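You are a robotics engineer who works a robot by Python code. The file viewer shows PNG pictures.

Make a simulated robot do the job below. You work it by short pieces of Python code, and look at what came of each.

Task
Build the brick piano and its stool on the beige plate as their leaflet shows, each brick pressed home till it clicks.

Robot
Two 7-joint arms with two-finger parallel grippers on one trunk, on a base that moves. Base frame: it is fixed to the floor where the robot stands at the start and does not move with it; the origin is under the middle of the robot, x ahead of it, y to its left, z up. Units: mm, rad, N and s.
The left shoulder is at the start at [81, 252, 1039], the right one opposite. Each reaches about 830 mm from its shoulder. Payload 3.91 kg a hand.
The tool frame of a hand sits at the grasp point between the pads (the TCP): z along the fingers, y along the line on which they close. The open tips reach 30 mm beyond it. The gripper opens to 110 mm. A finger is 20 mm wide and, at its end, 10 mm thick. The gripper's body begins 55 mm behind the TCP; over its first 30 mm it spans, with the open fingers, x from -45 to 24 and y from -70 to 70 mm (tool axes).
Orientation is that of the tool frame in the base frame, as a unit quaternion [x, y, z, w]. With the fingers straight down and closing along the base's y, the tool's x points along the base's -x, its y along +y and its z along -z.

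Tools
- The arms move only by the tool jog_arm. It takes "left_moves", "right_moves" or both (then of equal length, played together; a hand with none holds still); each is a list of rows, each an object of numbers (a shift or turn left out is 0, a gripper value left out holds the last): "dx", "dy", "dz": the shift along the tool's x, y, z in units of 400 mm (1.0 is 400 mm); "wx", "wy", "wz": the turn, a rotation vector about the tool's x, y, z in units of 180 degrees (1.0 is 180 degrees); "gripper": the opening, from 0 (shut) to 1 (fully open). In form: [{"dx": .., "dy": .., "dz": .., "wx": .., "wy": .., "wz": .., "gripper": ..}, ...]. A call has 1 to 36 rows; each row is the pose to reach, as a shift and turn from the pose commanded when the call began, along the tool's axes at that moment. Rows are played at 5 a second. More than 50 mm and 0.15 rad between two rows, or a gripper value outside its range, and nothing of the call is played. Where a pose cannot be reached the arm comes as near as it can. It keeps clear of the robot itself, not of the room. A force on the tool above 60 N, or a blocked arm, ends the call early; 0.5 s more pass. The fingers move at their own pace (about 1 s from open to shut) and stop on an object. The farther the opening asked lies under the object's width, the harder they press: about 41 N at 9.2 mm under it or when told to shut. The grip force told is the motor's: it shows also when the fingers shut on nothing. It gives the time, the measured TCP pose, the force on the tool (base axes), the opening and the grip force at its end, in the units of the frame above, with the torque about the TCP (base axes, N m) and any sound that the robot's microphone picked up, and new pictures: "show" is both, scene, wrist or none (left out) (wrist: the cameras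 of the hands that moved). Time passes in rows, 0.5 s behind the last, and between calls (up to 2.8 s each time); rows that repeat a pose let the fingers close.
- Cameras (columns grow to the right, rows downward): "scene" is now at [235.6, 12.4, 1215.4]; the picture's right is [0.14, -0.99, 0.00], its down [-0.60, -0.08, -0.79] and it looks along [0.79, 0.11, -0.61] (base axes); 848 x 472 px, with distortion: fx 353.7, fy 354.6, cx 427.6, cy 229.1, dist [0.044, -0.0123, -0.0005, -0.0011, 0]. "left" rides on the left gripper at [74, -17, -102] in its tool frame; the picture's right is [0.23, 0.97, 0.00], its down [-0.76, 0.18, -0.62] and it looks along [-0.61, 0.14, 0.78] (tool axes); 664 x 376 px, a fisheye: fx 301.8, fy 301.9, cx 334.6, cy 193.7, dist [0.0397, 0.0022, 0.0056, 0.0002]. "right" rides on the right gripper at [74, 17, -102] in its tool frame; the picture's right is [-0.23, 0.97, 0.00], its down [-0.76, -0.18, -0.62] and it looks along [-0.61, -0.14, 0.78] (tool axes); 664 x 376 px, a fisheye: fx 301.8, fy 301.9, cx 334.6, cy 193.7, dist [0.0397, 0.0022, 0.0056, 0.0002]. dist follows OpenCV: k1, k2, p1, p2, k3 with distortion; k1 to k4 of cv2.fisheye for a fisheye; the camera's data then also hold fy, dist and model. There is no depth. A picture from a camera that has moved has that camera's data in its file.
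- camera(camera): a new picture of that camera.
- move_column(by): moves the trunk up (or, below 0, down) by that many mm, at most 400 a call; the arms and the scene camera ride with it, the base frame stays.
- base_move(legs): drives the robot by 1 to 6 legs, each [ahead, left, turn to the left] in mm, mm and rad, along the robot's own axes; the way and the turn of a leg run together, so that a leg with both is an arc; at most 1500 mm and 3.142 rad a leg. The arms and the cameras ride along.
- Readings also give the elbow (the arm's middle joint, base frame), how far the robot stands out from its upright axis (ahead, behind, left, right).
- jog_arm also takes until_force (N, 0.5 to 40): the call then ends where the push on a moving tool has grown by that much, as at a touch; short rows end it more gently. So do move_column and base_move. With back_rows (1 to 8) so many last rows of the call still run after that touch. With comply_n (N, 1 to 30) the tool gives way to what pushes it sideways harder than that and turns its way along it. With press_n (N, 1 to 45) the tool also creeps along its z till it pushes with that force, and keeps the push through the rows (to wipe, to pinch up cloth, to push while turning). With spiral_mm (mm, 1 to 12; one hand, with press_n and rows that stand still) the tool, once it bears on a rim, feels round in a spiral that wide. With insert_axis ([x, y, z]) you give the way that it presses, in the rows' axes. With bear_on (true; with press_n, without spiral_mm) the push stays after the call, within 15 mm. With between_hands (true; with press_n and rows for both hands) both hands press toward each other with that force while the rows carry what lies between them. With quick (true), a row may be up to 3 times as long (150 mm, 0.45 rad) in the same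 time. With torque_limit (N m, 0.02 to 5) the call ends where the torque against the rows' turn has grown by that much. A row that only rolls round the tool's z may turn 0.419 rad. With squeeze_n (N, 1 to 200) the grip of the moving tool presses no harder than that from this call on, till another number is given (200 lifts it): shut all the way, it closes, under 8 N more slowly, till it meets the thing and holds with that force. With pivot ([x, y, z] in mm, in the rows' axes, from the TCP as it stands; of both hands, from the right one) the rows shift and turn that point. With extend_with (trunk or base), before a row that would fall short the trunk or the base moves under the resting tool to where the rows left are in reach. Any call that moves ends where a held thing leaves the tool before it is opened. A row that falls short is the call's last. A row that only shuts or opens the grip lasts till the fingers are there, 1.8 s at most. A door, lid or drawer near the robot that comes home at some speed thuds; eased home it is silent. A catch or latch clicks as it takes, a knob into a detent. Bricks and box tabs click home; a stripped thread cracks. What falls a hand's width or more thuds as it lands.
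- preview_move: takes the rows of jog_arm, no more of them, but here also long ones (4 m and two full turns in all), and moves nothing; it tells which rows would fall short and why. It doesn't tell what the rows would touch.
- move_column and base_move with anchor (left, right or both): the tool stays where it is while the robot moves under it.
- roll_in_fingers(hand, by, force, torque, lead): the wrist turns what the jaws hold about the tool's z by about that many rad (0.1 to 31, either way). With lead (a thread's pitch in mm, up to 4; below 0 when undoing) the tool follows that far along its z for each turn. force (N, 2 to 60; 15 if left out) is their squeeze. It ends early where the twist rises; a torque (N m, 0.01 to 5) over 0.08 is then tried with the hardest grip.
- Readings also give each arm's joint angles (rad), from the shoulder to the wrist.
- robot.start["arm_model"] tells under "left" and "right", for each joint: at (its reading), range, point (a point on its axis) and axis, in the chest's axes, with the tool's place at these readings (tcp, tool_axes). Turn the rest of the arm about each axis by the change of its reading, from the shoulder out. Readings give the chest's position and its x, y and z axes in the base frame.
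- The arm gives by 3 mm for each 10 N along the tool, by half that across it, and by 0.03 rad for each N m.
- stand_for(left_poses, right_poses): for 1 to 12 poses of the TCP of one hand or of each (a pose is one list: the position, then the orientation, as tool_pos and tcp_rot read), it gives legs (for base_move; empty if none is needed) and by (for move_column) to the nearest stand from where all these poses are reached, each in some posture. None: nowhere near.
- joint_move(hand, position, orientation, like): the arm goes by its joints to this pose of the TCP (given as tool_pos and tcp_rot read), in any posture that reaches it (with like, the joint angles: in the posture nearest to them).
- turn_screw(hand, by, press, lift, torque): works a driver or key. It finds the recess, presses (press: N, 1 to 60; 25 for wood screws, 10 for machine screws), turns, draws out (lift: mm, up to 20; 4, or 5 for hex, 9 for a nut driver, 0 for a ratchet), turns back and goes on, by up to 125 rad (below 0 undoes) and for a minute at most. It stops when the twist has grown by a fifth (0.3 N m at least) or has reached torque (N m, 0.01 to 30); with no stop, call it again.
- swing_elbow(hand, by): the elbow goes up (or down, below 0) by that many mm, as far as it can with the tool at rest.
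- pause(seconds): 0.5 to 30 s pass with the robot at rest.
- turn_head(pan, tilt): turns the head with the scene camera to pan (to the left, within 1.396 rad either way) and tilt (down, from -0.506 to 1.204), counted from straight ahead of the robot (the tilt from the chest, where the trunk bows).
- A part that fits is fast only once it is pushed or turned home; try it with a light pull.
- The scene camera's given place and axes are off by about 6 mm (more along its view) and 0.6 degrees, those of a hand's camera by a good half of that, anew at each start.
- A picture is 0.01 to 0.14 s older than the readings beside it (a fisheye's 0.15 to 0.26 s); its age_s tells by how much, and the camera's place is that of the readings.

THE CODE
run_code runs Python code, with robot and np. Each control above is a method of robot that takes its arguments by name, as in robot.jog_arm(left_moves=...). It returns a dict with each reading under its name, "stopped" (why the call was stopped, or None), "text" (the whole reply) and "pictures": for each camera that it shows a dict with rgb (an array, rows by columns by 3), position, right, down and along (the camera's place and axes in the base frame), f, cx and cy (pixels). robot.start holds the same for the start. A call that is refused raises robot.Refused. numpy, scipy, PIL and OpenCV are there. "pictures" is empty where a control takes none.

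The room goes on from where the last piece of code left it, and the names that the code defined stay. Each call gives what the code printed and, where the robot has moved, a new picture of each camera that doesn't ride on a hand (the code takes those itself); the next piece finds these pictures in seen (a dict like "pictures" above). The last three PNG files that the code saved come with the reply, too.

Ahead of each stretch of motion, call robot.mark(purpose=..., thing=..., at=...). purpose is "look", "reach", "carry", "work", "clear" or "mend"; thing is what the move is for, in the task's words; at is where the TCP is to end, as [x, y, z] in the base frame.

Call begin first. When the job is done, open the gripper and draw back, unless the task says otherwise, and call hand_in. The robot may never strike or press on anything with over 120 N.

Request:
begin()

```text
The code runs in /workdir/runs/start0.
time_s: 0.0
left_tool_pos: [485.0, 262.8, 985.0]
left_tcp_rot: [0.0, 1.0, 0.0, 0.0]
left_contact_force: [0.4, 1.2, 0.1]
left_torque: [0.01, -0.02, -0.01]
left_width: 110.1
left_grasp_force: 0.0
left_joint angles: [2.112, 0.859, -1.084, 1.878, -1.456, 2.011, -2.103]
left_elbow: [320.9, 486.7, 1040.5]
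right_tool_pos: [578.4, -194.2, 1039.5]
right_tcp_rot: [0.0, 1.0, 0.0, 0.0]
right_contact_force: [-0.4, 0.8, -0.4]
right_torque: [0.0, 0.02, 0.01]
right_width: 110.1
right_grasp_force: 0.1
right_joint angles: [2.318, 0.513, -1.229, 1.36, -1.515, 2.011, -2.258]
right_elbow: [378.5, -393.9, 1097.0]
trunk travel left (down, up): [-300.0, 214.0]
robot x, y, heading: [-0.6, 0.1, -0.006]
stands out: [630.0, 316.0, 564.0, 469.0]
chest position: [64.2, -0.7, 1049.2]
chest axes: [[0.8328, 0.0, -0.5536], [0.0, 1.0, 0.0], [0.5536, 0.0, 0.8328]]
head pan, tilt: [0.136, 0.653]
at 0 s; pictures: scene
```

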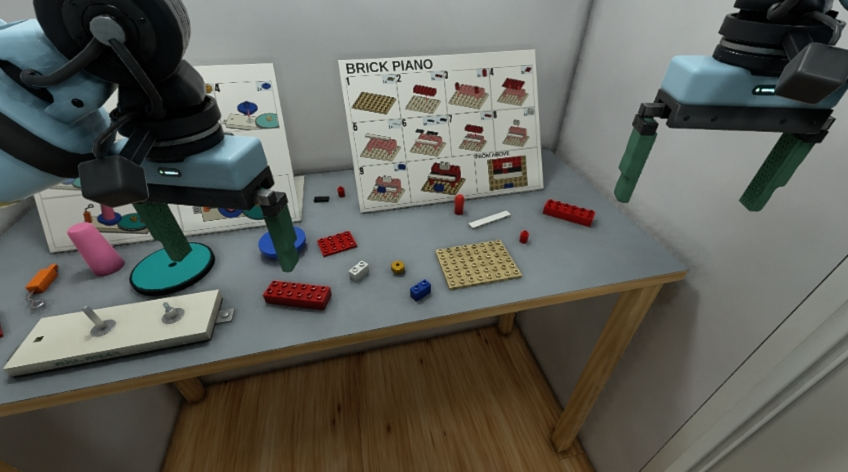

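```python
from PIL import Image
import cv2, json
print(robot.start.keys())
print(robot.start['arm_model'])
def save(p,name,scale=1,crop=None):
    im=Image.fromarray(p['rgb'] if isinstance(p,dict) else p)
    if crop: im=im.crop(crop)
    if scale!=1: im=im.resize((int(im.width*scale),int(im.height*scale)),Image.LANCZOS)
    im.save(name)
r=robot.camera(camera='scene'); print(r['text']); S0=r['pictures']['scene']
print({k:v for k,v in S0.items() if k!='rgb'})
save(S0,'a.png',5,(330,40,560,220))
L0=robot.camera(camera='left')['pictures']['left'];R0=robot.camera(camera='right')['pictures']['right']
print({k:v for k,v in R0.items() if k!='rgb'})
save(L0,'l.png',2);save(R0,'r.png',2)
```

```text
dict_keys(['stopped', 'text', 'time_s', 'left_tool_pos', 'left_tcp_rot', 'left_contact_force', 'left_torque', 'left_width', 'left_grasp_force', 'left_joint angles', 'left_elbow', 'right_tool_pos', 'right_tcp_rot', 'right_contact_force', 'right_torque', 'right_width', 'right_grasp_force', 'right_joint angles', 'right_elbow', 'trunk travel left (down, up)', 'robot x, y, heading', 'stands out', 'chest position', 'chest axes', 'head pan, tilt', 'pictures', 'arm_model'])
{'left': {'at': [2.1115, 0.85888, -1.08402, 1.8778, -1.45613, 2.00992, -2.10365], 'range': [[-1.15192, 2.96706], [-0.40143, 2.56563], [-2.56563, 2.56563], [0.03491, 2.51327], [-2.86234, 2.86234], [-2.00713, 2.00713], [-3.00197, 3.00197]], 'point': [[20.0, 182.0, 0.0], [20.0, 252.0, 0.0], [75.9, 327.6, 33.6], [216.4, 486.7, 134.3], [250.0, 426.5, 210.5], [280.9, 263.7, 337.7], [311.4, 263.7, 291.9]], 'axis': [[0.0, -1.0, 0.0], [-0.5147, 0.0, 0.8574], [-0.5601, -0.7572, -0.3362], [0.7586, -0.3056, -0.5755], [-0.1481, 0.7792, -0.609], [0.7171, 0.5087, 0.4764], [-0.5534, 0.0001, 0.8329]], 'slides': [False, False, False, False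, False, False, False], 'tcp': [386.1, 263.7, 179.5], 'tool_axes': [[-0.8329, -0.0007, -0.5534], [-0.0005, 1.0, -0.0005], [0.5534, -0.0001, -0.8329]]}, 'right': {'at': [2.3185, 0.51295, -1.22889, 1.35944, -1.51425, 2.00992, -2.25811], 'range': [[-1.15192, 2.96706], [-0.40143, 2.56563], [-2.56563, 2.56563], [0.03491, 2.51327], [-2.86234, 2.86234], [-2.00713, 2.00713], [-3.00197, 3.00197]], 'point': [[20.0, -182.0, 0.0], [20.0, -252.0, 0.0], [83.8, -301.0, 59.2], [235.9, -390.7, 214.0], [277.8, -341.5, 293.9], [328.5, -195.3, 434.3], [359.0, -195.3, 388.5]], 'axis': [[0.0, -1.0, 0.0], [0.68, 0.0, -0.7332], [0.6389, -0.4907, 0.5925], [-0.7613, -0.2922, 0.5789], [0.2425, 0.6996, 0.6721], [-0.6434, 0.6345, -0.4283], [0.5541, -0.0001, -0.8325]], 'slides': [False, False, False, False, False, False, False], 'tcp': [433.8, -195.4, 276.1], 'tool_axes': [[-0.8325, 0.0001, -0.5541], [0.0001, 1.0, 0.0], [0.5541, -0.0001, -0.8325]]}}
taken
{'position': array([ 235.6,   12.4, 1215.4]), 'right': array([ 0.1361, -0.9907,  0.    ]), 'down': array([-0.6024, -0.0827, -0.7939]), 'along': array([ 0.7865,  0.108 , -0.608 ]), 'f': 353.7, 'cx': 427.6, 'cy': 229.1, 'fy': 354.6, 'dist': array([ 0.044 , -0.0123, -0.0005, -0.0011,  0.    ]), 'model': 'radial', 'age_s': 0.052}
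{'position': array([ 504.1, -177.9, 1141.3]), 'right': array([ 0.2276,  0.9737, -0.0015]), 'down': array([ 0.762 , -0.177 ,  0.6229]), 'along': array([ 0.6062, -0.1429, -0.7823]), 'f': 301.8, 'cx': 334.6, 'cy': 193.7, 'fy': 301.9, 'dist': array([0.0397, 0.0022, 0.0056, 0.0002]), 'model': 'fisheye', 'age_s': 0.236}
at 0 s; pictures: a.png, l.png, r.png
```

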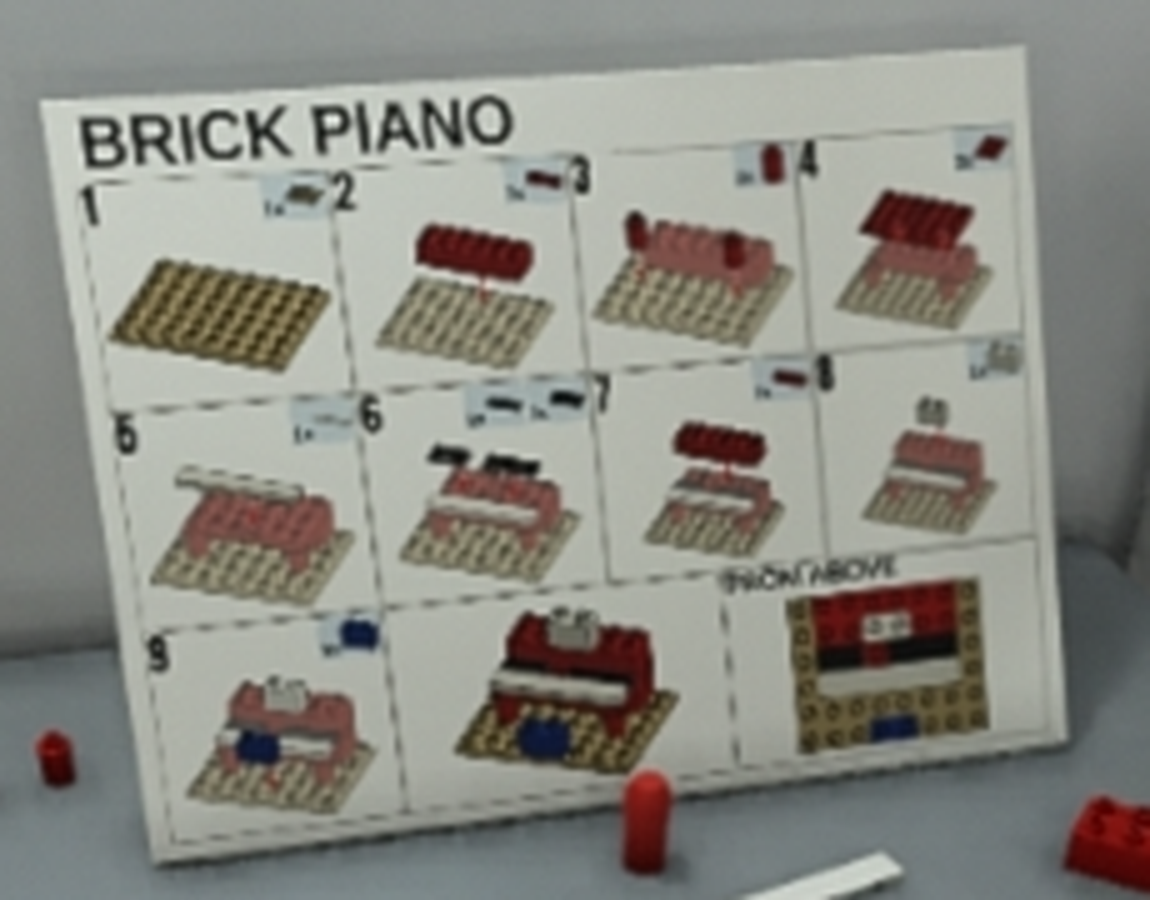

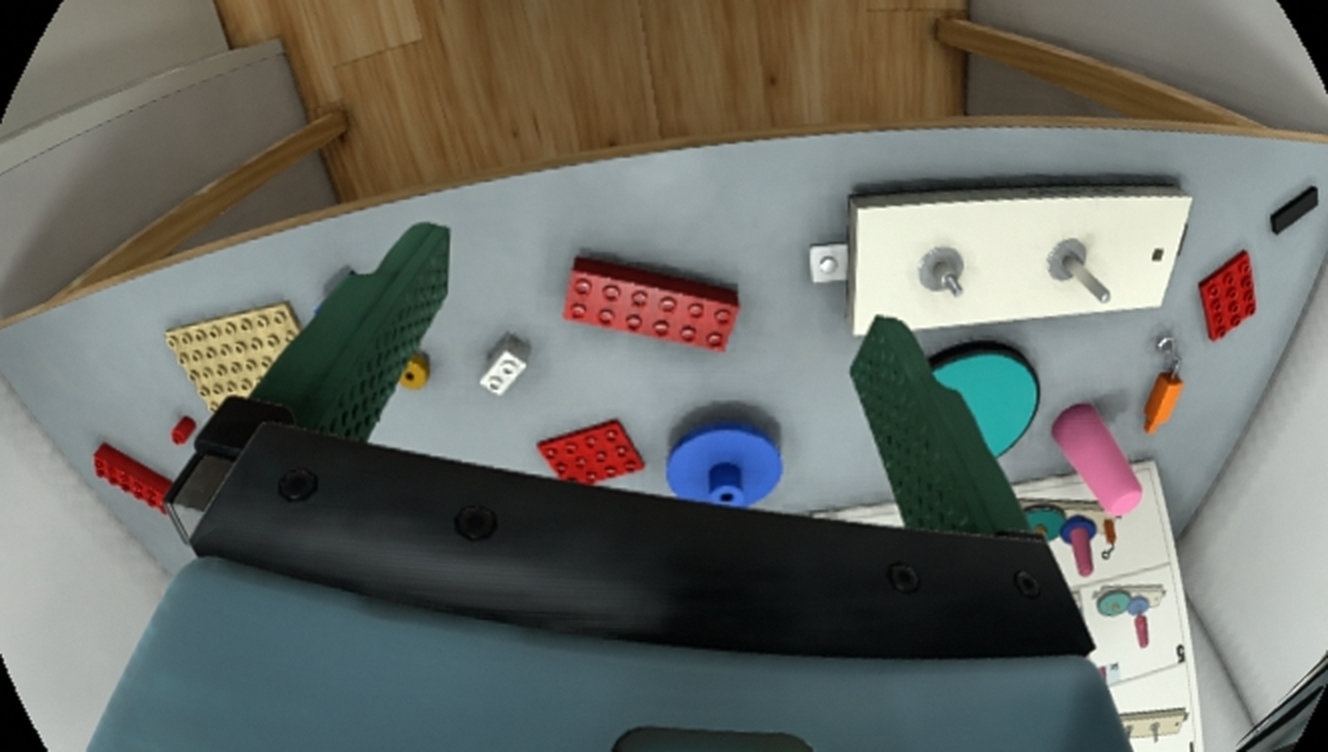

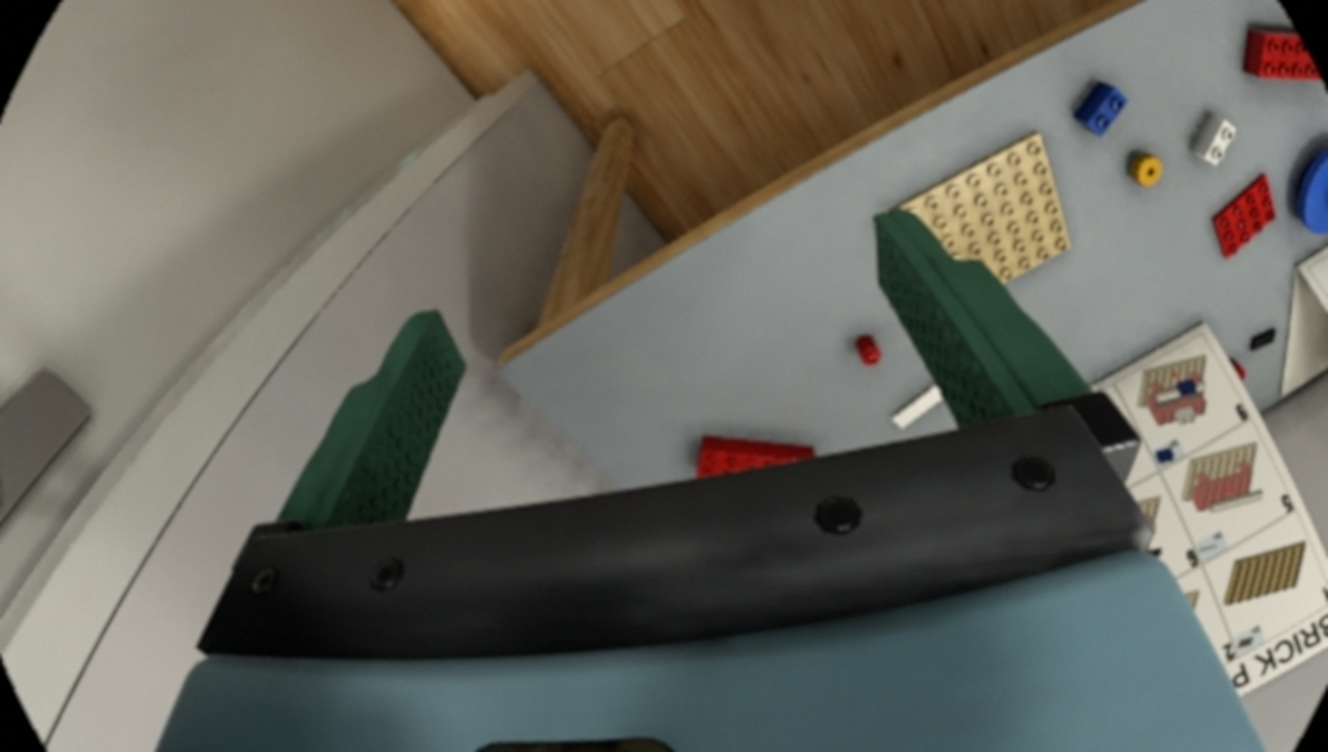

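```python
from scipy.spatial.transform import Rotation as Rot
def camR(p): return np.array([p['right'],p['down'],p['along']],float)
def ray(p,uv):
    uv=np.array(uv,float).reshape(-1,1,2)
    K=np.array([[p['f'],0,p['cx']],[0,p['fy'],p['cy']],[0,0,1]])
    if p['model']=='fisheye': n=cv2.fisheye.undistortPoints(uv,K,np.array(p['dist'],float)).reshape(-1,2)
    else: n=cv2.undistortPoints(uv,K,np.array(p['dist'],float)).reshape(-1,2)
    d=np.c_[n,np.ones(len(n))]@camR(p)
    return d/np.linalg.norm(d,axis=1,keepdims=True)
def proj(p,X):
    X=np.array(X,float).reshape(-1,3); c=(X-p['position'])@camR(p).T
    D=p['dist']
    if p['model']=='fisheye':
        r=np.hypot(c[:,0],c[:,1])+1e-12; th=np.arctan2(r,c[:,2]); t2=th*th
        td=th*(1+D[0]*t2+D[1]*t2**2+D[2]*t2**3+D[3]*t2**4)
        x=c[:,0]/r*td;y=c[:,1]/r*td
    else:
        a=c[:,0]/c[:,2];b=c[:,1]/c[:,2];r2=a*a+b*b;k=1+D[0]*r2+D[1]*r2**2+D[4]*r2**3
        x=a*k+2*D[2]*a*b+D[3]*(r2+2*a*a);y=b*k+D[2]*(r2+2*b*b)+2*D[3]*a*b
    return np.c_[p['f']*x+p['cx'],p['fy']*y+p['cy']]
def onz(p,uv,z):
    d=ray(p,uv); t=(z-p['position'][2])/d[:,2]
    return p['position']+d*t[:,None]
def tri(obs):
    A=np.zeros((3,3));b=np.zeros(3);L=[]
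    for p,uv in obs:
        d=ray(p,uv)[0];M=np.eye(3)-np.outer(d,d);A+=M;b+=M@p['position'];L.append((M,p['position']))
    X=np.linalg.solve(A,b)
    return X,[round(float(np.linalg.norm(M@(X-c))),1) for M,c in L]
np.set_printoptions(precision=1,suppress=True,linewidth=160)
def avg(cam,n=6):
    ps=[robot.camera(camera=cam)['pictures'][cam] for i in range(n)]
    p=dict(ps[-1]);p['rgb']=np.mean([q['rgb'].astype(float) for q in ps],0).round().astype(np.uint8);return p
S0=avg('scene',8);L0=avg('left',4);R0=avg('right',4)
print(tri([(S0,(397.5,264.5)),(L0,(410/2,373/2)),(R0,(1148/2,171/2))]))
print(tri([(S0,(449,288)),(L0,(289/2,304/2)),(R0,(1040/2,134/2))]))
print(tri([(S0,(435,250)),(R0,(1070/2,248/2))]))
print(tri([(S0,(687,271)),(R0,(500/2,362/2))]))
save(S0,'a.png',4,(240,170,620,330))
save(S0,'b.png',6,(340,60,550,215))
```

```text
(array([669. , 129.7, 791.2]), [7.2, 4.7, 5.4])
(array([637.5,  38.4, 781.6]), [7.3, 5.2, 5.1])
(array([714.8,  63.9, 796.9]), [2.0, 2.0])
(array([ 718.4, -352.8,  800.2]), [0.1, 0.1])
at 0 s; pictures: a.png, b.png
```

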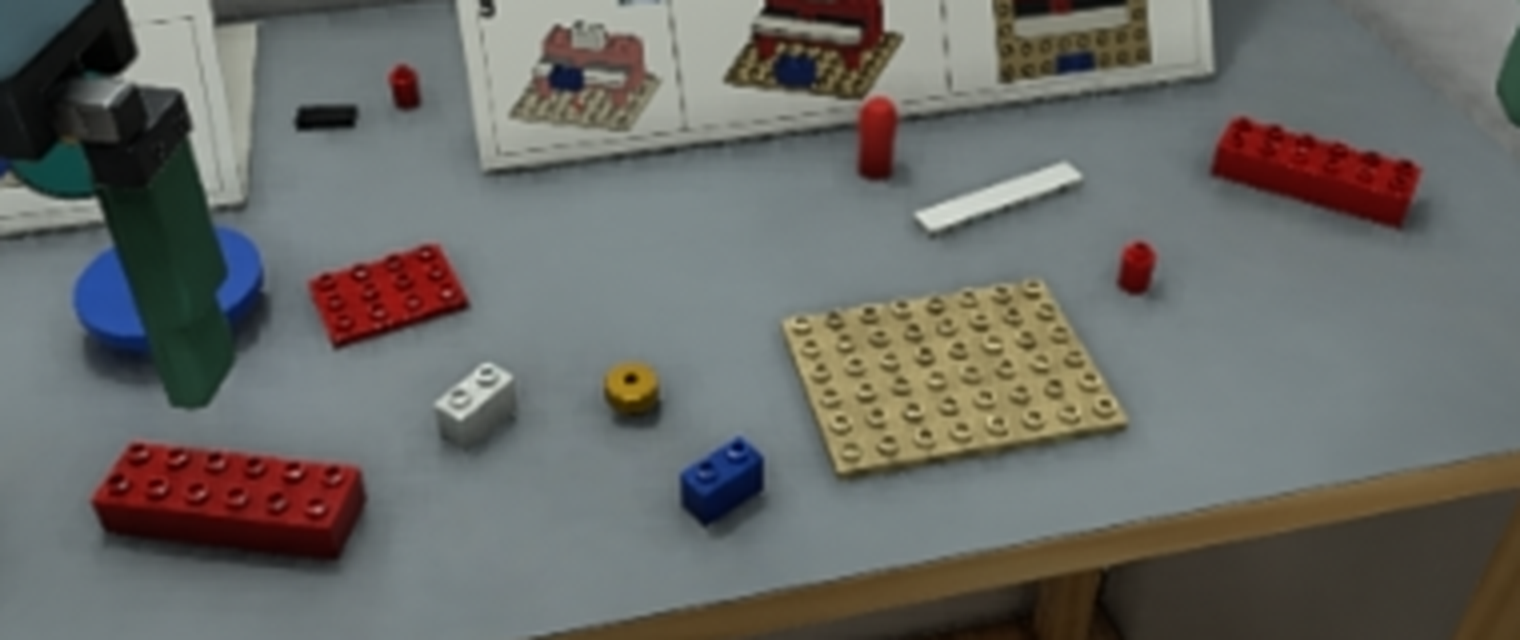

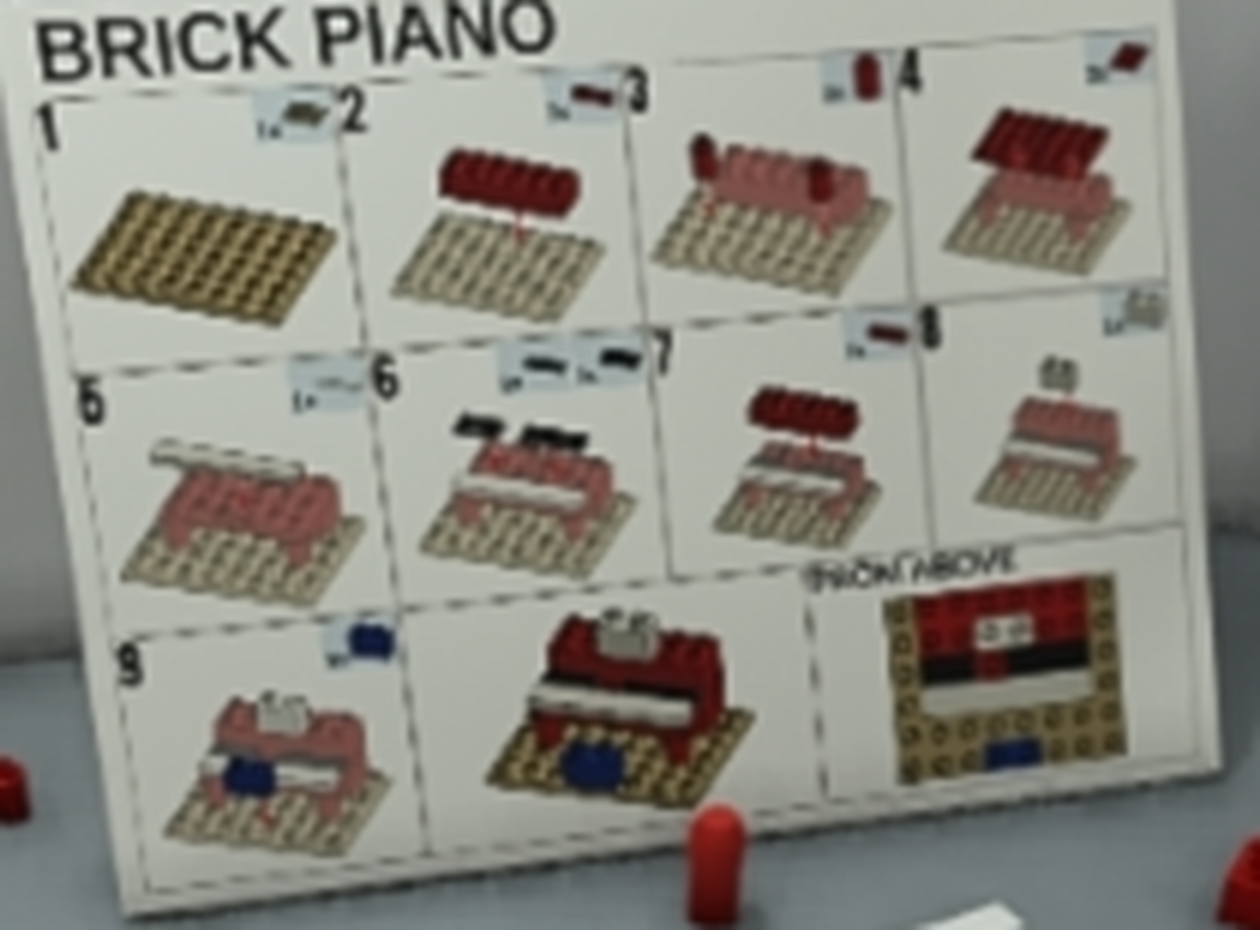

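```python
Z=795
def sp(u,v,z=Z): return onz(S0,(240+u/4,170+v/4),z)[0]
for n,uv in dict(pl_bl=(783,320),pl_br=(1042,280),pl_fr=(1128,424),pl_fl=(840,475),blue=(722,490),white=(476,415),red26a=(230,515),red26b=(1315,185),r34=(388,296),tile6a=(922,225),tile6b=(1078,172),r1=(1135,285),r2=(405,100),blk2=(326,119),leafL=(485,172),leafR=(1214,74),peg=(876,170),leaf2R=(245,205),edge1=(540,637),edge2=(1520,452)).items(): print(n,sp(*uv))
for n,uv in dict(pl_fl=(289,304),pl_fr=(166,332),r34=(592,452),r34b=(1228,295),blk3=(1295,210),white=(506,360),red26=(652,300),orange=(1163,400),board1=(1190,195),board2=(1165,305),pink=(1078,425),edge=(1328,135),edge2=(660,155)).items(): print(n,onz(L0,(uv[0]/2,uv[1]/2),Z)[0])
for n,uv in dict(pl_fl=(1040,134),pl_bl=(1070,248),r34=(1245,215),blk2=(1262,340),r1=(868,350),corner=(500,362)).items(): print(n,onz(R0,(uv[0]/2,uv[1]/2),Z)[0])
print(onz(S0,[(556,151),(300,175),(687,271)],Z))
save(L0,'l.png',5,(520,50,664,280))
```

```text
pl_bl [719.8  64.  795. ]
pl_br [764.8 -53.1 795. ]
pl_fr [674.  -85.9 795. ]
pl_fl [629.   30.2 795. ]
blue [614.7  75.8 795. ]
white [642.2 184.2 795. ]
red26a [577.  262.2 795. ]
red26b [ 861.1 -192.4  795. ]
r34 [711.9 246.7 795. ]
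tile6a [800.1   4.4 795. ]
tile6b [856.8 -73.8 795. ]
r1 [767.  -95.8 795. ]
r2 [876.6 294.4 795. ]
blk2 [851.9 330.4 795. ]
leafL [814.9 230.8 795. ]
leafR [ 966.3 -154.8  795. ]
peg [844.5  30.  795. ]
leaf2R [770.5 340.8 795. ]
edge1 [537.5 129.4 795. ]
edge2 [ 680.1 -240.6  795. ]
pl_fl [628.   53.1 795. ]
pl_fr [671.7 -62.4 795. ]
r34 [705.8 262.6 795. ]
r34b [463.5 674.6 795. ]
blk3 [384.5 690.8 795. ]
white [640.6 199.  795. ]
red26 [580.  277.5 795. ]
orange [561.9 684.8 795. ]
board1 [416.7 580.5 795. ]
board2 [490.3 616.7 795. ]
pink [603.2 613.4 795. ]
edge [327.6 681.3 795. ]
edge2 [497.6 263.4 795. ]
pl_fl [627.5  31.2 795. ]
pl_bl [714.   63.2 795. ]
r34 [706.3 238.8 795. ]
blk2 [843.7 318.3 795. ]
r1 [771.3 -93.7 795. ]
corner [ 721.6 -355.5  795. ]
[[1171.7 -211.4  795. ]
 [ 950.   421.9  795. ]
 [ 724.6 -357.2  795. ]]
at 0 s; pictures: l.png
```

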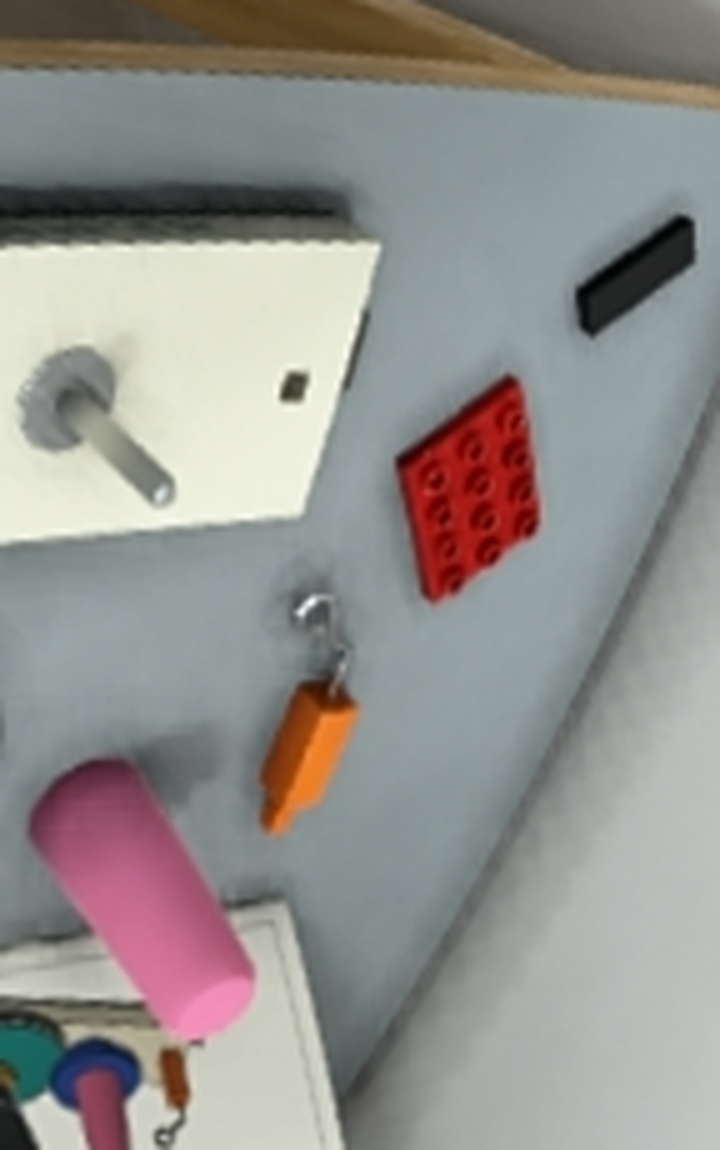

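```python
save(S0,'a.png',2)
TH=np.radians(21.1)
def T(X): 
    X=np.array(X,float); c,s=np.cos(TH),np.sin(TH)
    return np.stack([X[...,0]*c+X[...,1]*s,-X[...,0]*s+X[...,1]*c,X[...,2]],-1)
def B(X):
    X=np.array(X,float); c,s=np.cos(TH),np.sin(TH)
    return np.stack([X[...,0]*c-X[...,1]*s,X[...,0]*s+X[...,1]*c,X[...,2]],-1)
print('wall floor',T(onz(S0,[(520,333),(545,385),(590,470),(300,372),(170,440)],0)))
print('wall floor R',T(onz(R0,[(395/2,2),(475/2,98/2),(665/2,240/2)],0)))
print('wall floor L',T(onz(L0,[(968/2,5),(968/2,110/2),(215/2,2),(340/2,200/2)],0)))
def Rdown(yaw,tilt=0):
    # yaw in base frame of the direction "away from camera"; tilt>0 fingers point toward that direction
    return Rot.from_euler('z',yaw)*Rot.from_euler('y',-tilt)*Rot.from_quat([0,1,0,0])
def pose(uvz,yawT,tilt=0): return list(map(float,B(uvz)))+list(map(float,Rdown(TH+np.radians(yawT),np.radians(tilt)).as_quat()))
Lp=[pose([660,-270,850],-90),pose([660,-270,850],0),pose([680,470,820],0),pose([612,515,820],0),pose([765,-26,820],-90),pose([930,-30,820],0,30)]
Rp=[pose([660,-270,850],0),pose([660,-270,850],90),pose([745,-500,820],0),pose([770,-335,820],0)]
for l,r_ in [(Lp,Rp),(Lp[:5],Rp),(None,Rp)]:
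    try:
        a=robot.stand_for(left_poses=l,right_poses=r_) if l else robot.stand_for(right_poses=r_)
        print(a['text'])
    except Exception as e: print(e)
```

```text
wall floor [[1006.8 -644.7    0. ]
 [ 784.8 -636.1    0. ]
 [ 519.  -637.6    0. ]
 [1037.9  216.     0. ]
 [ 899.4  594.5    0. ]]
wall floor R [[ 135.2 -771.     0. ]
 [ 374.5 -770.8    0. ]
 [ 831.7 -649.8    0. ]]
wall floor L [[ 562.9  602.1    0. ]
 [ 751.2  609.8    0. ]
 [ 294.6 -760.2    0. ]
 [ 756.2 -633.4    0. ]]
legs: [[300.0, 0.0, 0.0]]
by: 0.0
legs: [[300.0, 0.0, 0.0]]
by: 0.0
legs: [[300.0, 0.0, 0.0]]
by: 0.0
at 0 s; pictures: scene, a.png
```

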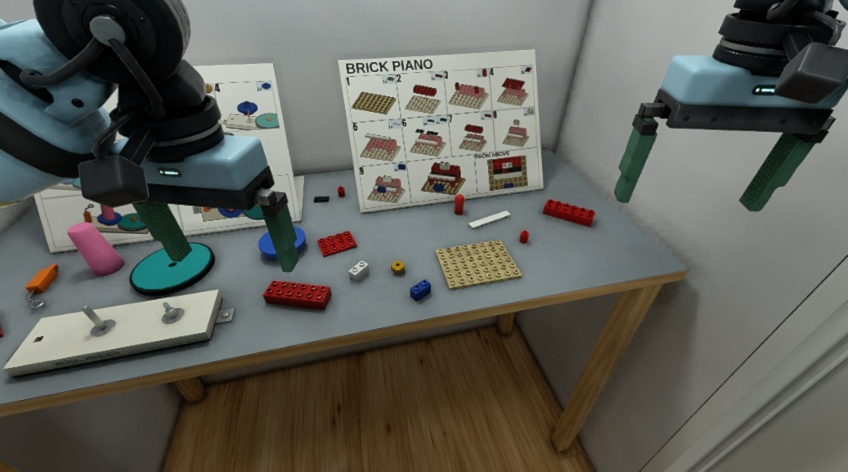

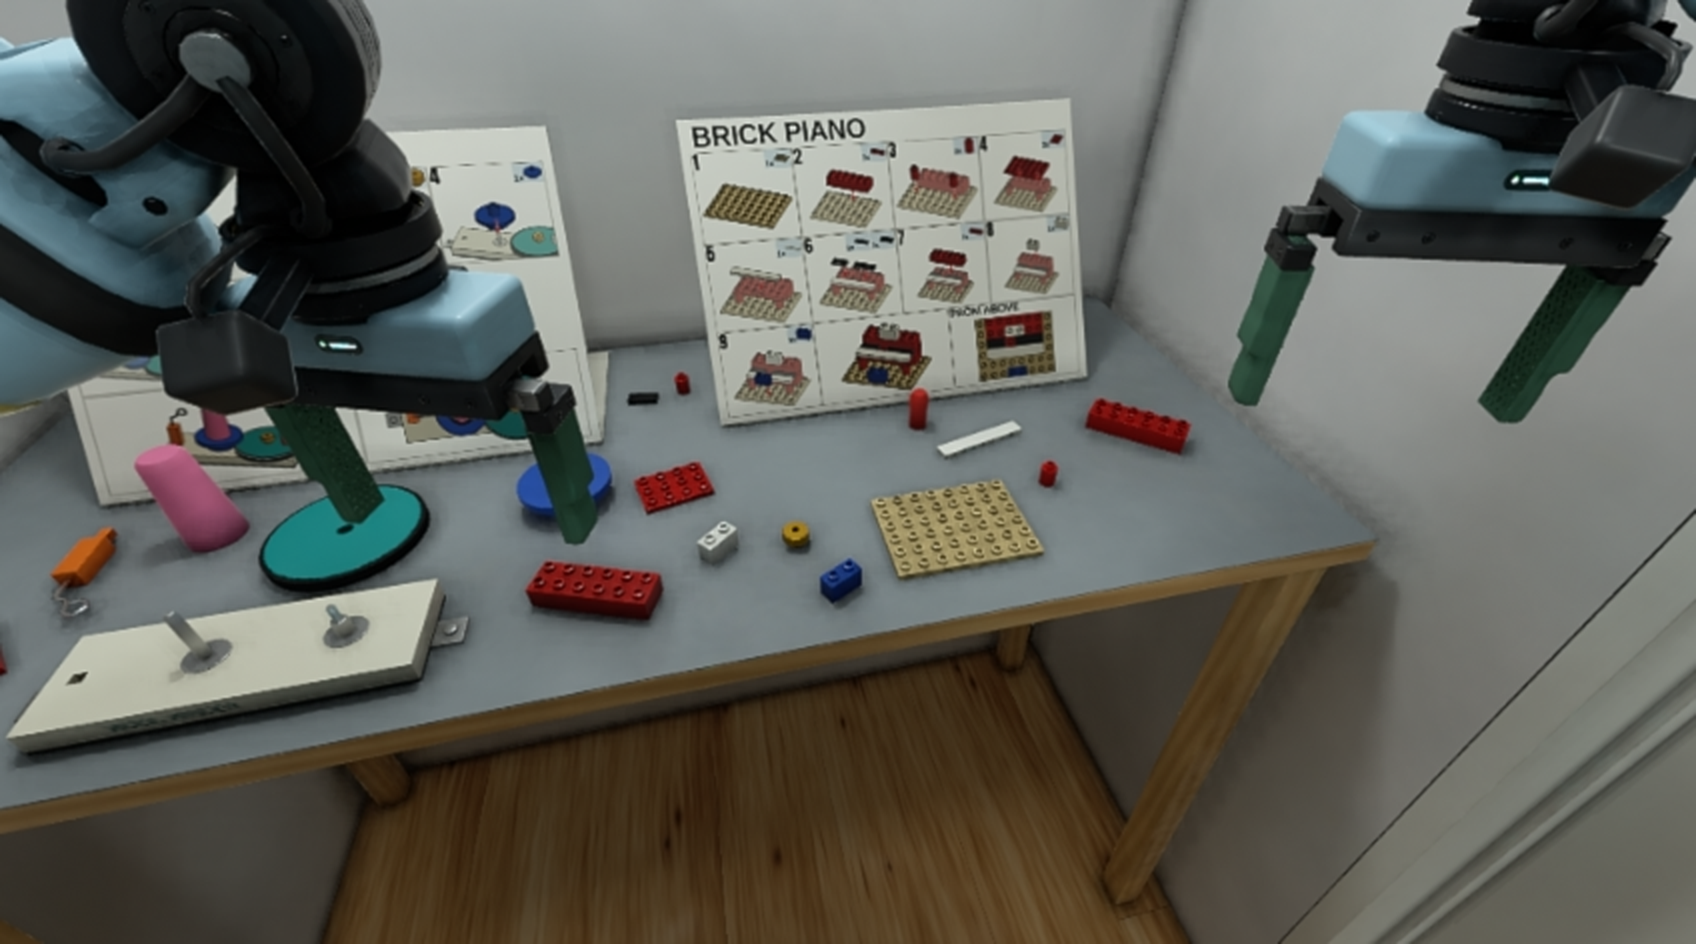

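```python
Z=787
def onv(p,uv,v):
    d=T(ray(p,uv));o=T(p['position']);t=(v-o[1])/d[:,1];return o+d*t[:,None]
def onu(p,uv,u):
    d=T(ray(p,uv));o=T(p['position']);t=(u-o[0])/d[:,0];return o+d*t[:,None]
bl,br,g=T(onz(S0,[(361,212.5),(543.5,188.7),(301.5,221)],Z));print(bl,br,g)
print(onv(S0,[(535,49.5)],br[1]))
tr=onv(S0,[(535,49.5)],br[1])[0]
# plane intersection for other corners
n=np.cross(br-bl,tr-br);n/=np.linalg.norm(n)
def onplaneT(p,uv,P0,n):
    d=T(ray(p,uv));o=T(p['position']);t=((P0-o)@n)/(d@n);return o+d*t[:,None]
print(onplaneT(S0,[(338.5,60),(273,63)],bl,n))
for du in (0,100,200,300):
  for v in (-108,-330):
    a=robot.stand_for(left_poses=[pose([850+du,v+250,900],0)],right_poses=[pose([850+du,v-150,900],0)]); print(du,v,a['text'].replace('\n',' '))
AM=robot.start['arm_model']
def fk(side,q,chest_p,chest_R):
    m=AM[side];R=np.eye(3);t=np.zeros(3);pts=[]
    for i in range(7):
        p=np.array(m['point'][i]);a=np.array(m['axis'][i]);a=a/np.linalg.norm(a)
        pts.append(R@p+t)
        Ri=Rot.from_rotvec(a*(q[i]-m['at'][i])).as_matrix()
        t=R@(p-Ri@p)+t;R=R@Ri
    tcp=R@np.array(m['tcp'])+t;Rt=R@np.array(m['tool_axes']).T
    return chest_p+chest_R@tcp, chest_R@Rt, np.array([chest_p+chest_R@x for x in pts])
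st=robot.start
cp=np.array(st['chest position']);cR=np.array(st['chest axes']).T
for s in('left','right'):
    a=fk(s,st[s+'_joint angles'],cp,cR);print(a[0],a[1].round(2).tolist(),a[2])
```

```text
[857.1 -77.8 787. ] [ 856.8 -499.9  787. ] [854.1  42.3 787. ]
[[1007.8 -499.9 1049.7]]
[[1008.2  -77.7 1049.8]
 [1008.    44.1 1049.3]]
0 -108 legs: [[375.0, 75.0, 0.0]] by: 0.0
0 -330 legs: [[375.0, 75.0, 0.0]] by: 0.0
100 -108 legs: [[375.0, 150.0, 0.0], [0.0, 0.0, 0.262]] by: 0.0
100 -330 legs: [[450.0, 0.0, 0.0], [0.0, 0.0, 0.262]] by: 0.0
200 -108 legs: [[450.0, 225.0, 0.0], [0.0, 0.0, 0.262]] by: 0.0
200 -330 legs: [[525.0, 0.0, 0.0], [0.0, 0.0, 0.262]] by: 0.0
300 -108 legs: [[525.0, 150.0, 0.0], [0.0, 0.0, 0.262]] by: 100.0
300 -330 legs: [[600.0, 0.0, 0.0], [0.0, 0.0, 0.262]] by: 100.0
[485.  263.2 985.1] [[-1.0, -0.0, -0.0], [-0.0, 1.0, 0.0], [0.0, 0.0, -1.0]] [[  80.9  181.3 1038.1]
 [  80.9  251.3 1038.1]
 [ 146.   326.9 1035.2]
 [ 318.7  486.  1041.4]
 [ 388.9  425.8 1086.3]
 [ 485.   263.  1175.1]
 [ 485.   263.1 1120.1]]
[ 578.2 -196.3 1038.7] [[-1.0, 0.0, 0.0], [0.0, 1.0, -0.0], [-0.0, -0.0, -1.0]] [[  80.9 -182.7 1038.1]
 [  80.9 -252.7 1038.1]
 [ 166.8 -301.7 1052.1]
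 [ 379.2 -391.4 1096.7]
 [ 458.3 -342.2 1140. ]
 [ 578.2 -195.9 1228.7]
 [ 578.2 -196.  1173.7]]
at 0 s; pictures: scene
```

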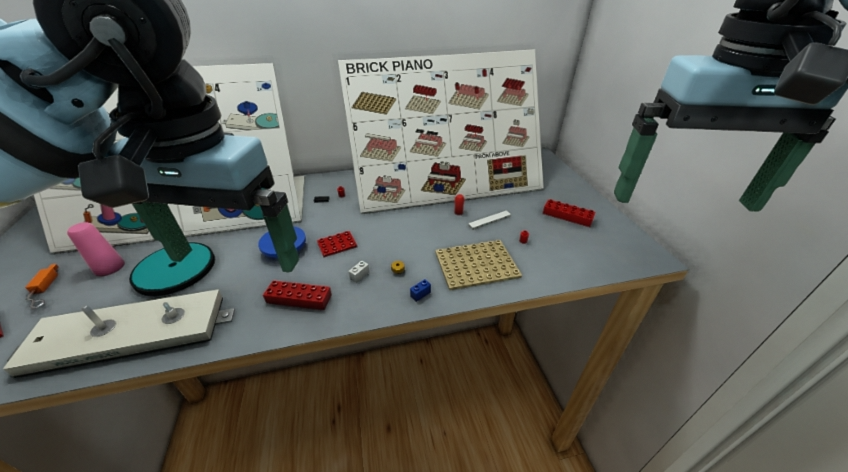

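```python
from scipy.optimize import least_squares
RNG=np.array(AM['left']['range'])
def chest_at(u0,v0,hd,dz=0):
    Rb=Rot.from_euler('z',TH+np.radians(hd)).as_matrix()
    return B([u0,v0,0])+Rb@np.array([64.8,0,1049.2+dz]), Rb@cR
def ik(side,P,R,q0,ch,w=0.02,qref=None,elz=None):
    qref=np.array(q0) if qref is None else qref
    def f(q):
        p,r,pts=fk(side,q,*ch)
        e=[*(p-P)/100,*Rot.from_matrix(r@R.T).as_rotvec(),*(w*(q-qref))]
        if elz is not None: e.append((pts[3][2]-elz)/1000)
        return e
    s=least_squares(f,np.clip(q0,RNG[:,0]+.02,RNG[:,1]-.02),bounds=(RNG[:,0]+.01,RNG[:,1]-.01),max_nfev=60)
    p,r,pts=fk(side,s.x,*ch)
    return s.x,np.linalg.norm(p-P),np.linalg.norm(Rot.from_matrix(r@R.T).as_rotvec()),pts
tests={'left':[([660,-270,850],0,0),([660,-270,850],-90,0),([660,-270,850],90,0),([660,-290,830],0,45),([680,470,820],0,0),([680,470,820],-70,0),([612,520,820],30,0),([765,-26,820],-90,0),([915,-30,812],0,45)],
'right':[([660,-270,850],0,0),([660,-270,850],90,0),([660,-270,850],-90,0),([660,-240,830],0,45),([745,-500,820],-40,0),([745,-500,820],50,0),([770,-335,820],15,0),([915,-30,812],0,45),([765,-26,820],90,0),([640,37,820],-30,0)]}
for stand in [(260,-70,0)]:
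  ch=chest_at(*stand);print(stand)
  for s in tests:
    for uvz,y,t in tests[s]:
        R=Rdown(TH+np.radians(y),np.radians(t)).as_matrix()
        for elz in (960,1060):
            q,e,er,pts=ik(s,B(uvz),R,st[s+'_joint angles'],ch,w=0.003,elz=elz)
            print(s,uvz,y,t,'q',np.round(q,2).tolist(),'err',round(e,1),round(er,3),'elbow',T(pts[3]).round())
```

```text
(260, -70, 0)
left [660, -270, 850] 0 0 q [1.88, -0.39, -1.28, 1.26, -1.95, 1.85, -1.58] err 0.2 0.003 elbow [629.  28. 965.]
left [660, -270, 850] 0 0 q [2.24, -0.36, -1.65, 1.26, -1.47, 1.5, -1.53] err 0.0 0.0 elbow [ 642.   37. 1060.]
left [660, -270, 850] -90 0 q [2.05, -0.34, -1.47, 1.32, -1.74, 1.66, -2.99] err 2.8 0.089 elbow [ 644.   43. 1009.]
left [660, -270, 850] -90 0 q [2.21, -0.34, -1.62, 1.32, -1.55, 1.5, -2.99] err 2.3 0.08 elbow [ 645.   43. 1054.]
left [660, -270, 850] 90 0 q [1.88, -0.39, -1.28, 1.26, -1.95, 1.85, -0.01] err 0.2 0.003 elbow [629.  28. 965.]
left [660, -270, 850] 90 0 q [2.24, -0.36, -1.65, 1.26, -1.47, 1.5, 0.04] err 0.0 0.0 elbow [ 642.   37. 1060.]
left [660, -290, 830] 0 45 q [1.84, -0.39, -1.6, 1.59, -2.64, 1.82, -1.36] err 5.3 0.099 elbow [622.  27. 944.]
left [660, -290, 830] 0 45 q [1.99, -0.39, -1.68, 1.6, -2.46, 1.72, -1.23] err 6.0 0.113 elbow [633.  27. 986.]
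left [680, 470, 820] 0 0 q [0.66, 1.32, 0.06, 1.8, -1.79, 1.76, -2.93] err 0.0 0.0 elbow [377. 505. 960.]
left [680, 470, 820] 0 0 q [2.96, 1.55, -2.47, 1.8, -1.58, 1.47, -2.9] err 0.2 0.004 elbow [ 377.  514. 1041.]
left [680, 470, 820] -70 0 q [2.87, 1.41, -2.56, 2.1, -2.09, 1.51, -2.99] err 26.4 0.817 elbow [ 411.  508. 1065.]
left [680, 470, 820] -70 0 q [2.86, 1.4, -2.56, 2.09, -2.08, 1.51, -2.99] err 26.6 0.816 elbow [ 414.  507. 1067.]
left [612, 520, 820] 30 0 q [2.96, 1.86, -2.26, 1.85, -1.74, 1.7, -2.56] err 0.1 0.002 elbow [305. 508. 973.]
left [612, 520, 820] 30 0 q [1.76, 1.78, -1.33, 1.85, -1.54, 1.4, -2.54] err 0.0 0.0 elbow [ 307.  514. 1060.]
left [765, -26, 820] -90 0 q [2.26, 0.34, -1.79, 1.82, -1.7, 1.38, -2.99] err 7.2 0.28 elbow [ 664.  266. 1064.]
left [765, -26, 820] -90 0 q [2.39, 0.31, -1.94, 1.83, -1.63, 1.23, -2.99] err 6.6 0.272 elbow [ 661.  256. 1103.]
left [915, -30, 812] 0 45 q [1.91, 0.3, -1.52, 1.57, -2.57, 1.34, -1.78] err 0.0 0.0 elbow [659. 253. 960.]
left [915, -30, 812] 0 45 q [2.26, 0.24, -1.99, 1.57, -2.33, 1.1, -1.48] err 0.0 0.0 elbow [ 671.  235. 1060.]
right [660, -270, 850] 0 0 q [1.77, 0.85, -1.13, 2.28, -1.67, 1.84, -1.78] err 0.0 0.0 elbow [ 569. -554.  960.]
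right [660, -270, 850] 0 0 q [2.27, 0.9, -1.69, 2.28, -1.54, 1.5, -1.77] err 0.0 0.0 elbow [ 570. -565. 1060.]
right [660, -270, 850] 90 0 q [2.17, 0.84, -1.59, 2.36, -1.68, 1.65, -2.99] err 8.3 0.258 elbow [ 585. -551. 1042.]
right [660, -270, 850] 90 0 q [2.49, 0.82, -1.95, 2.38, -1.65, 1.4, -2.99] err 7.3 0.244 elbow [ 580. -545. 1109.]
right [660, -270, 850] -90 0 q [1.77, 0.85, -1.13, 2.28, -1.67, 1.84, -0.21] err 0.0 0.0 elbow [ 569. -554.  960.]
right [660, -270, 850] -90 0 q [2.27, 0.9, -1.69, 2.28, -1.54, 1.5, -0.2] err 0.0 0.0 elbow [ 570. -565. 1060.]
right [660, -240, 830] 0 45 q [1.87, 0.67, -1.55, 2.5, -2.43, 1.94, -1.4] err 15.0 0.228 elbow [ 609. -507.  960.]
right [660, -240, 830] 0 45 q [2.27, 0.62, -1.94, 2.5, -2.28, 1.7, -1.15] err 15.0 0.228 elbow [ 628. -492. 1060.]
right [745, -500, 820] -40 0 q [1.45, 1.18, -0.77, 1.81, -1.78, 1.76, -1.93] err 0.0 0.0 elbow [ 466. -622.  960.]
right [745, -500, 820] -40 0 q [2.41, 1.26, -1.97, 1.81, -1.53, 1.4, -1.9] err 0.0 0.0 elbow [ 470. -630. 1060.]
right [745, -500, 820] 50 0 q [2.77, 1.18, -2.42, 1.99, -1.73, 1.25, -2.99] err 8.5 0.335 elbow [ 473. -622. 1103.]
right [745, -500, 820] 50 0 q [2.86, 1.13, -2.56, 2.0, -1.7, 1.18, -2.99] err 8.2 0.329 elbow [ 478. -616. 1121.]
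right [770, -335, 820] 15 0 q [1.77, 0.87, -1.15, 1.87, -1.78, 1.75, -2.48] err 0.0 0.0 elbow [ 564. -559.  960.]
right [770, -335, 820] 15 0 q [2.28, 0.9, -1.82, 1.87, -1.54, 1.4, -2.45] err 0.0 0.0 elbow [ 570. -565. 1060.]
right [915, -30, 812] 0 45 q [1.92, 0.07, -1.52, 1.36, -2.58, 1.36, -1.76] err 0.0 0.0 elbow [ 666. -316.  960.]
right [915, -30, 812] 0 45 q [2.26, 0.0, -2.01, 1.36, -2.23, 1.1, -1.46] err 0.0 0.0 elbow [ 674. -296. 1060.]
right [765, -26, 820] 90 0 q [2.2, 0.11, -1.71, 1.61, -1.69, 1.41, -2.99] err 6.7 0.256 elbow [ 675. -329. 1049.]
right [765, -26, 820] 90 0 q [2.31, 0.09, -1.84, 1.62, -1.6, 1.29, -2.99] err 6.2 0.251 elbow [ 673. -323. 1081.]
right [640, 37, 820] -30 0 q [1.91, -0.08, -1.43, 1.7, -1.8, 1.76, -0.88] err 0.0 0.0 elbow [ 662. -267.  960.]
right [640, 37, 820] -30 0 q [2.24, -0.08, -1.72, 1.7, -1.51, 1.4, -0.85] err 0.0 0.0 elbow [ 670. -266. 1060.]
at 0 s; pictures: none, as the robot has not moved
```

```python
robot.mark(purpose='reach',thing='bricks and beige plate on the table',at=[811,-108,1039])
r=robot.base_move(legs=[[234,86,0]]);print(r['text'])
S1=avg('scene',8);L1=avg('left',4);R1=avg('right',4)
save(S1,'a.png',2);save(L1,'l.png',2);save(R1,'r.png',2)
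```

```text
time_s: 2.2
left_tool_pos: [721.0, 352.5, 986.0]
left_tcp_rot: [-0.002, 1.0, 0.0, 0.0]
left_contact_force: [-0.1, 0.2, -0.2]
left_torque: [0.06, 0.0, 0.0]
left_width: 110.1
left_grasp_force: 0.1
left_joint angles: [2.112, 0.859, -1.084, 1.878, -1.456, 2.011, -2.103]
left_elbow: [551.8, 573.8, 1040.3]
right_tool_pos: [815.0, -107.6, 1038.7]
right_tcp_rot: [-0.002, 1.0, 0.0, 0.0]
right_contact_force: [-0.4, 0.0, 0.0]
right_torque: [0.01, 0.01, 0.02]
right_width: 110.1
right_grasp_force: 0.2
right_joint angles: [2.318, 0.513, -1.229, 1.36, -1.515, 2.011, -2.258]
right_elbow: [617.1, -303.8, 1098.3]
trunk travel left (down, up): [-300.0, 214.0]
robot x, y, heading: [237.7, 86.4, 0.007]
stands out: [631.0, 315.0, 564.0, 469.0]
chest position: [300.8, 85.8, 1049.2]
chest axes: [[0.8325, 0.0024, -0.5539], [-0.003, 1.0, -0.0001], [0.5539, 0.0018, 0.8326]]
head pan, tilt: [0.136, 0.654]
at 2 s; pictures: scene, a.png, l.png, r.png
```

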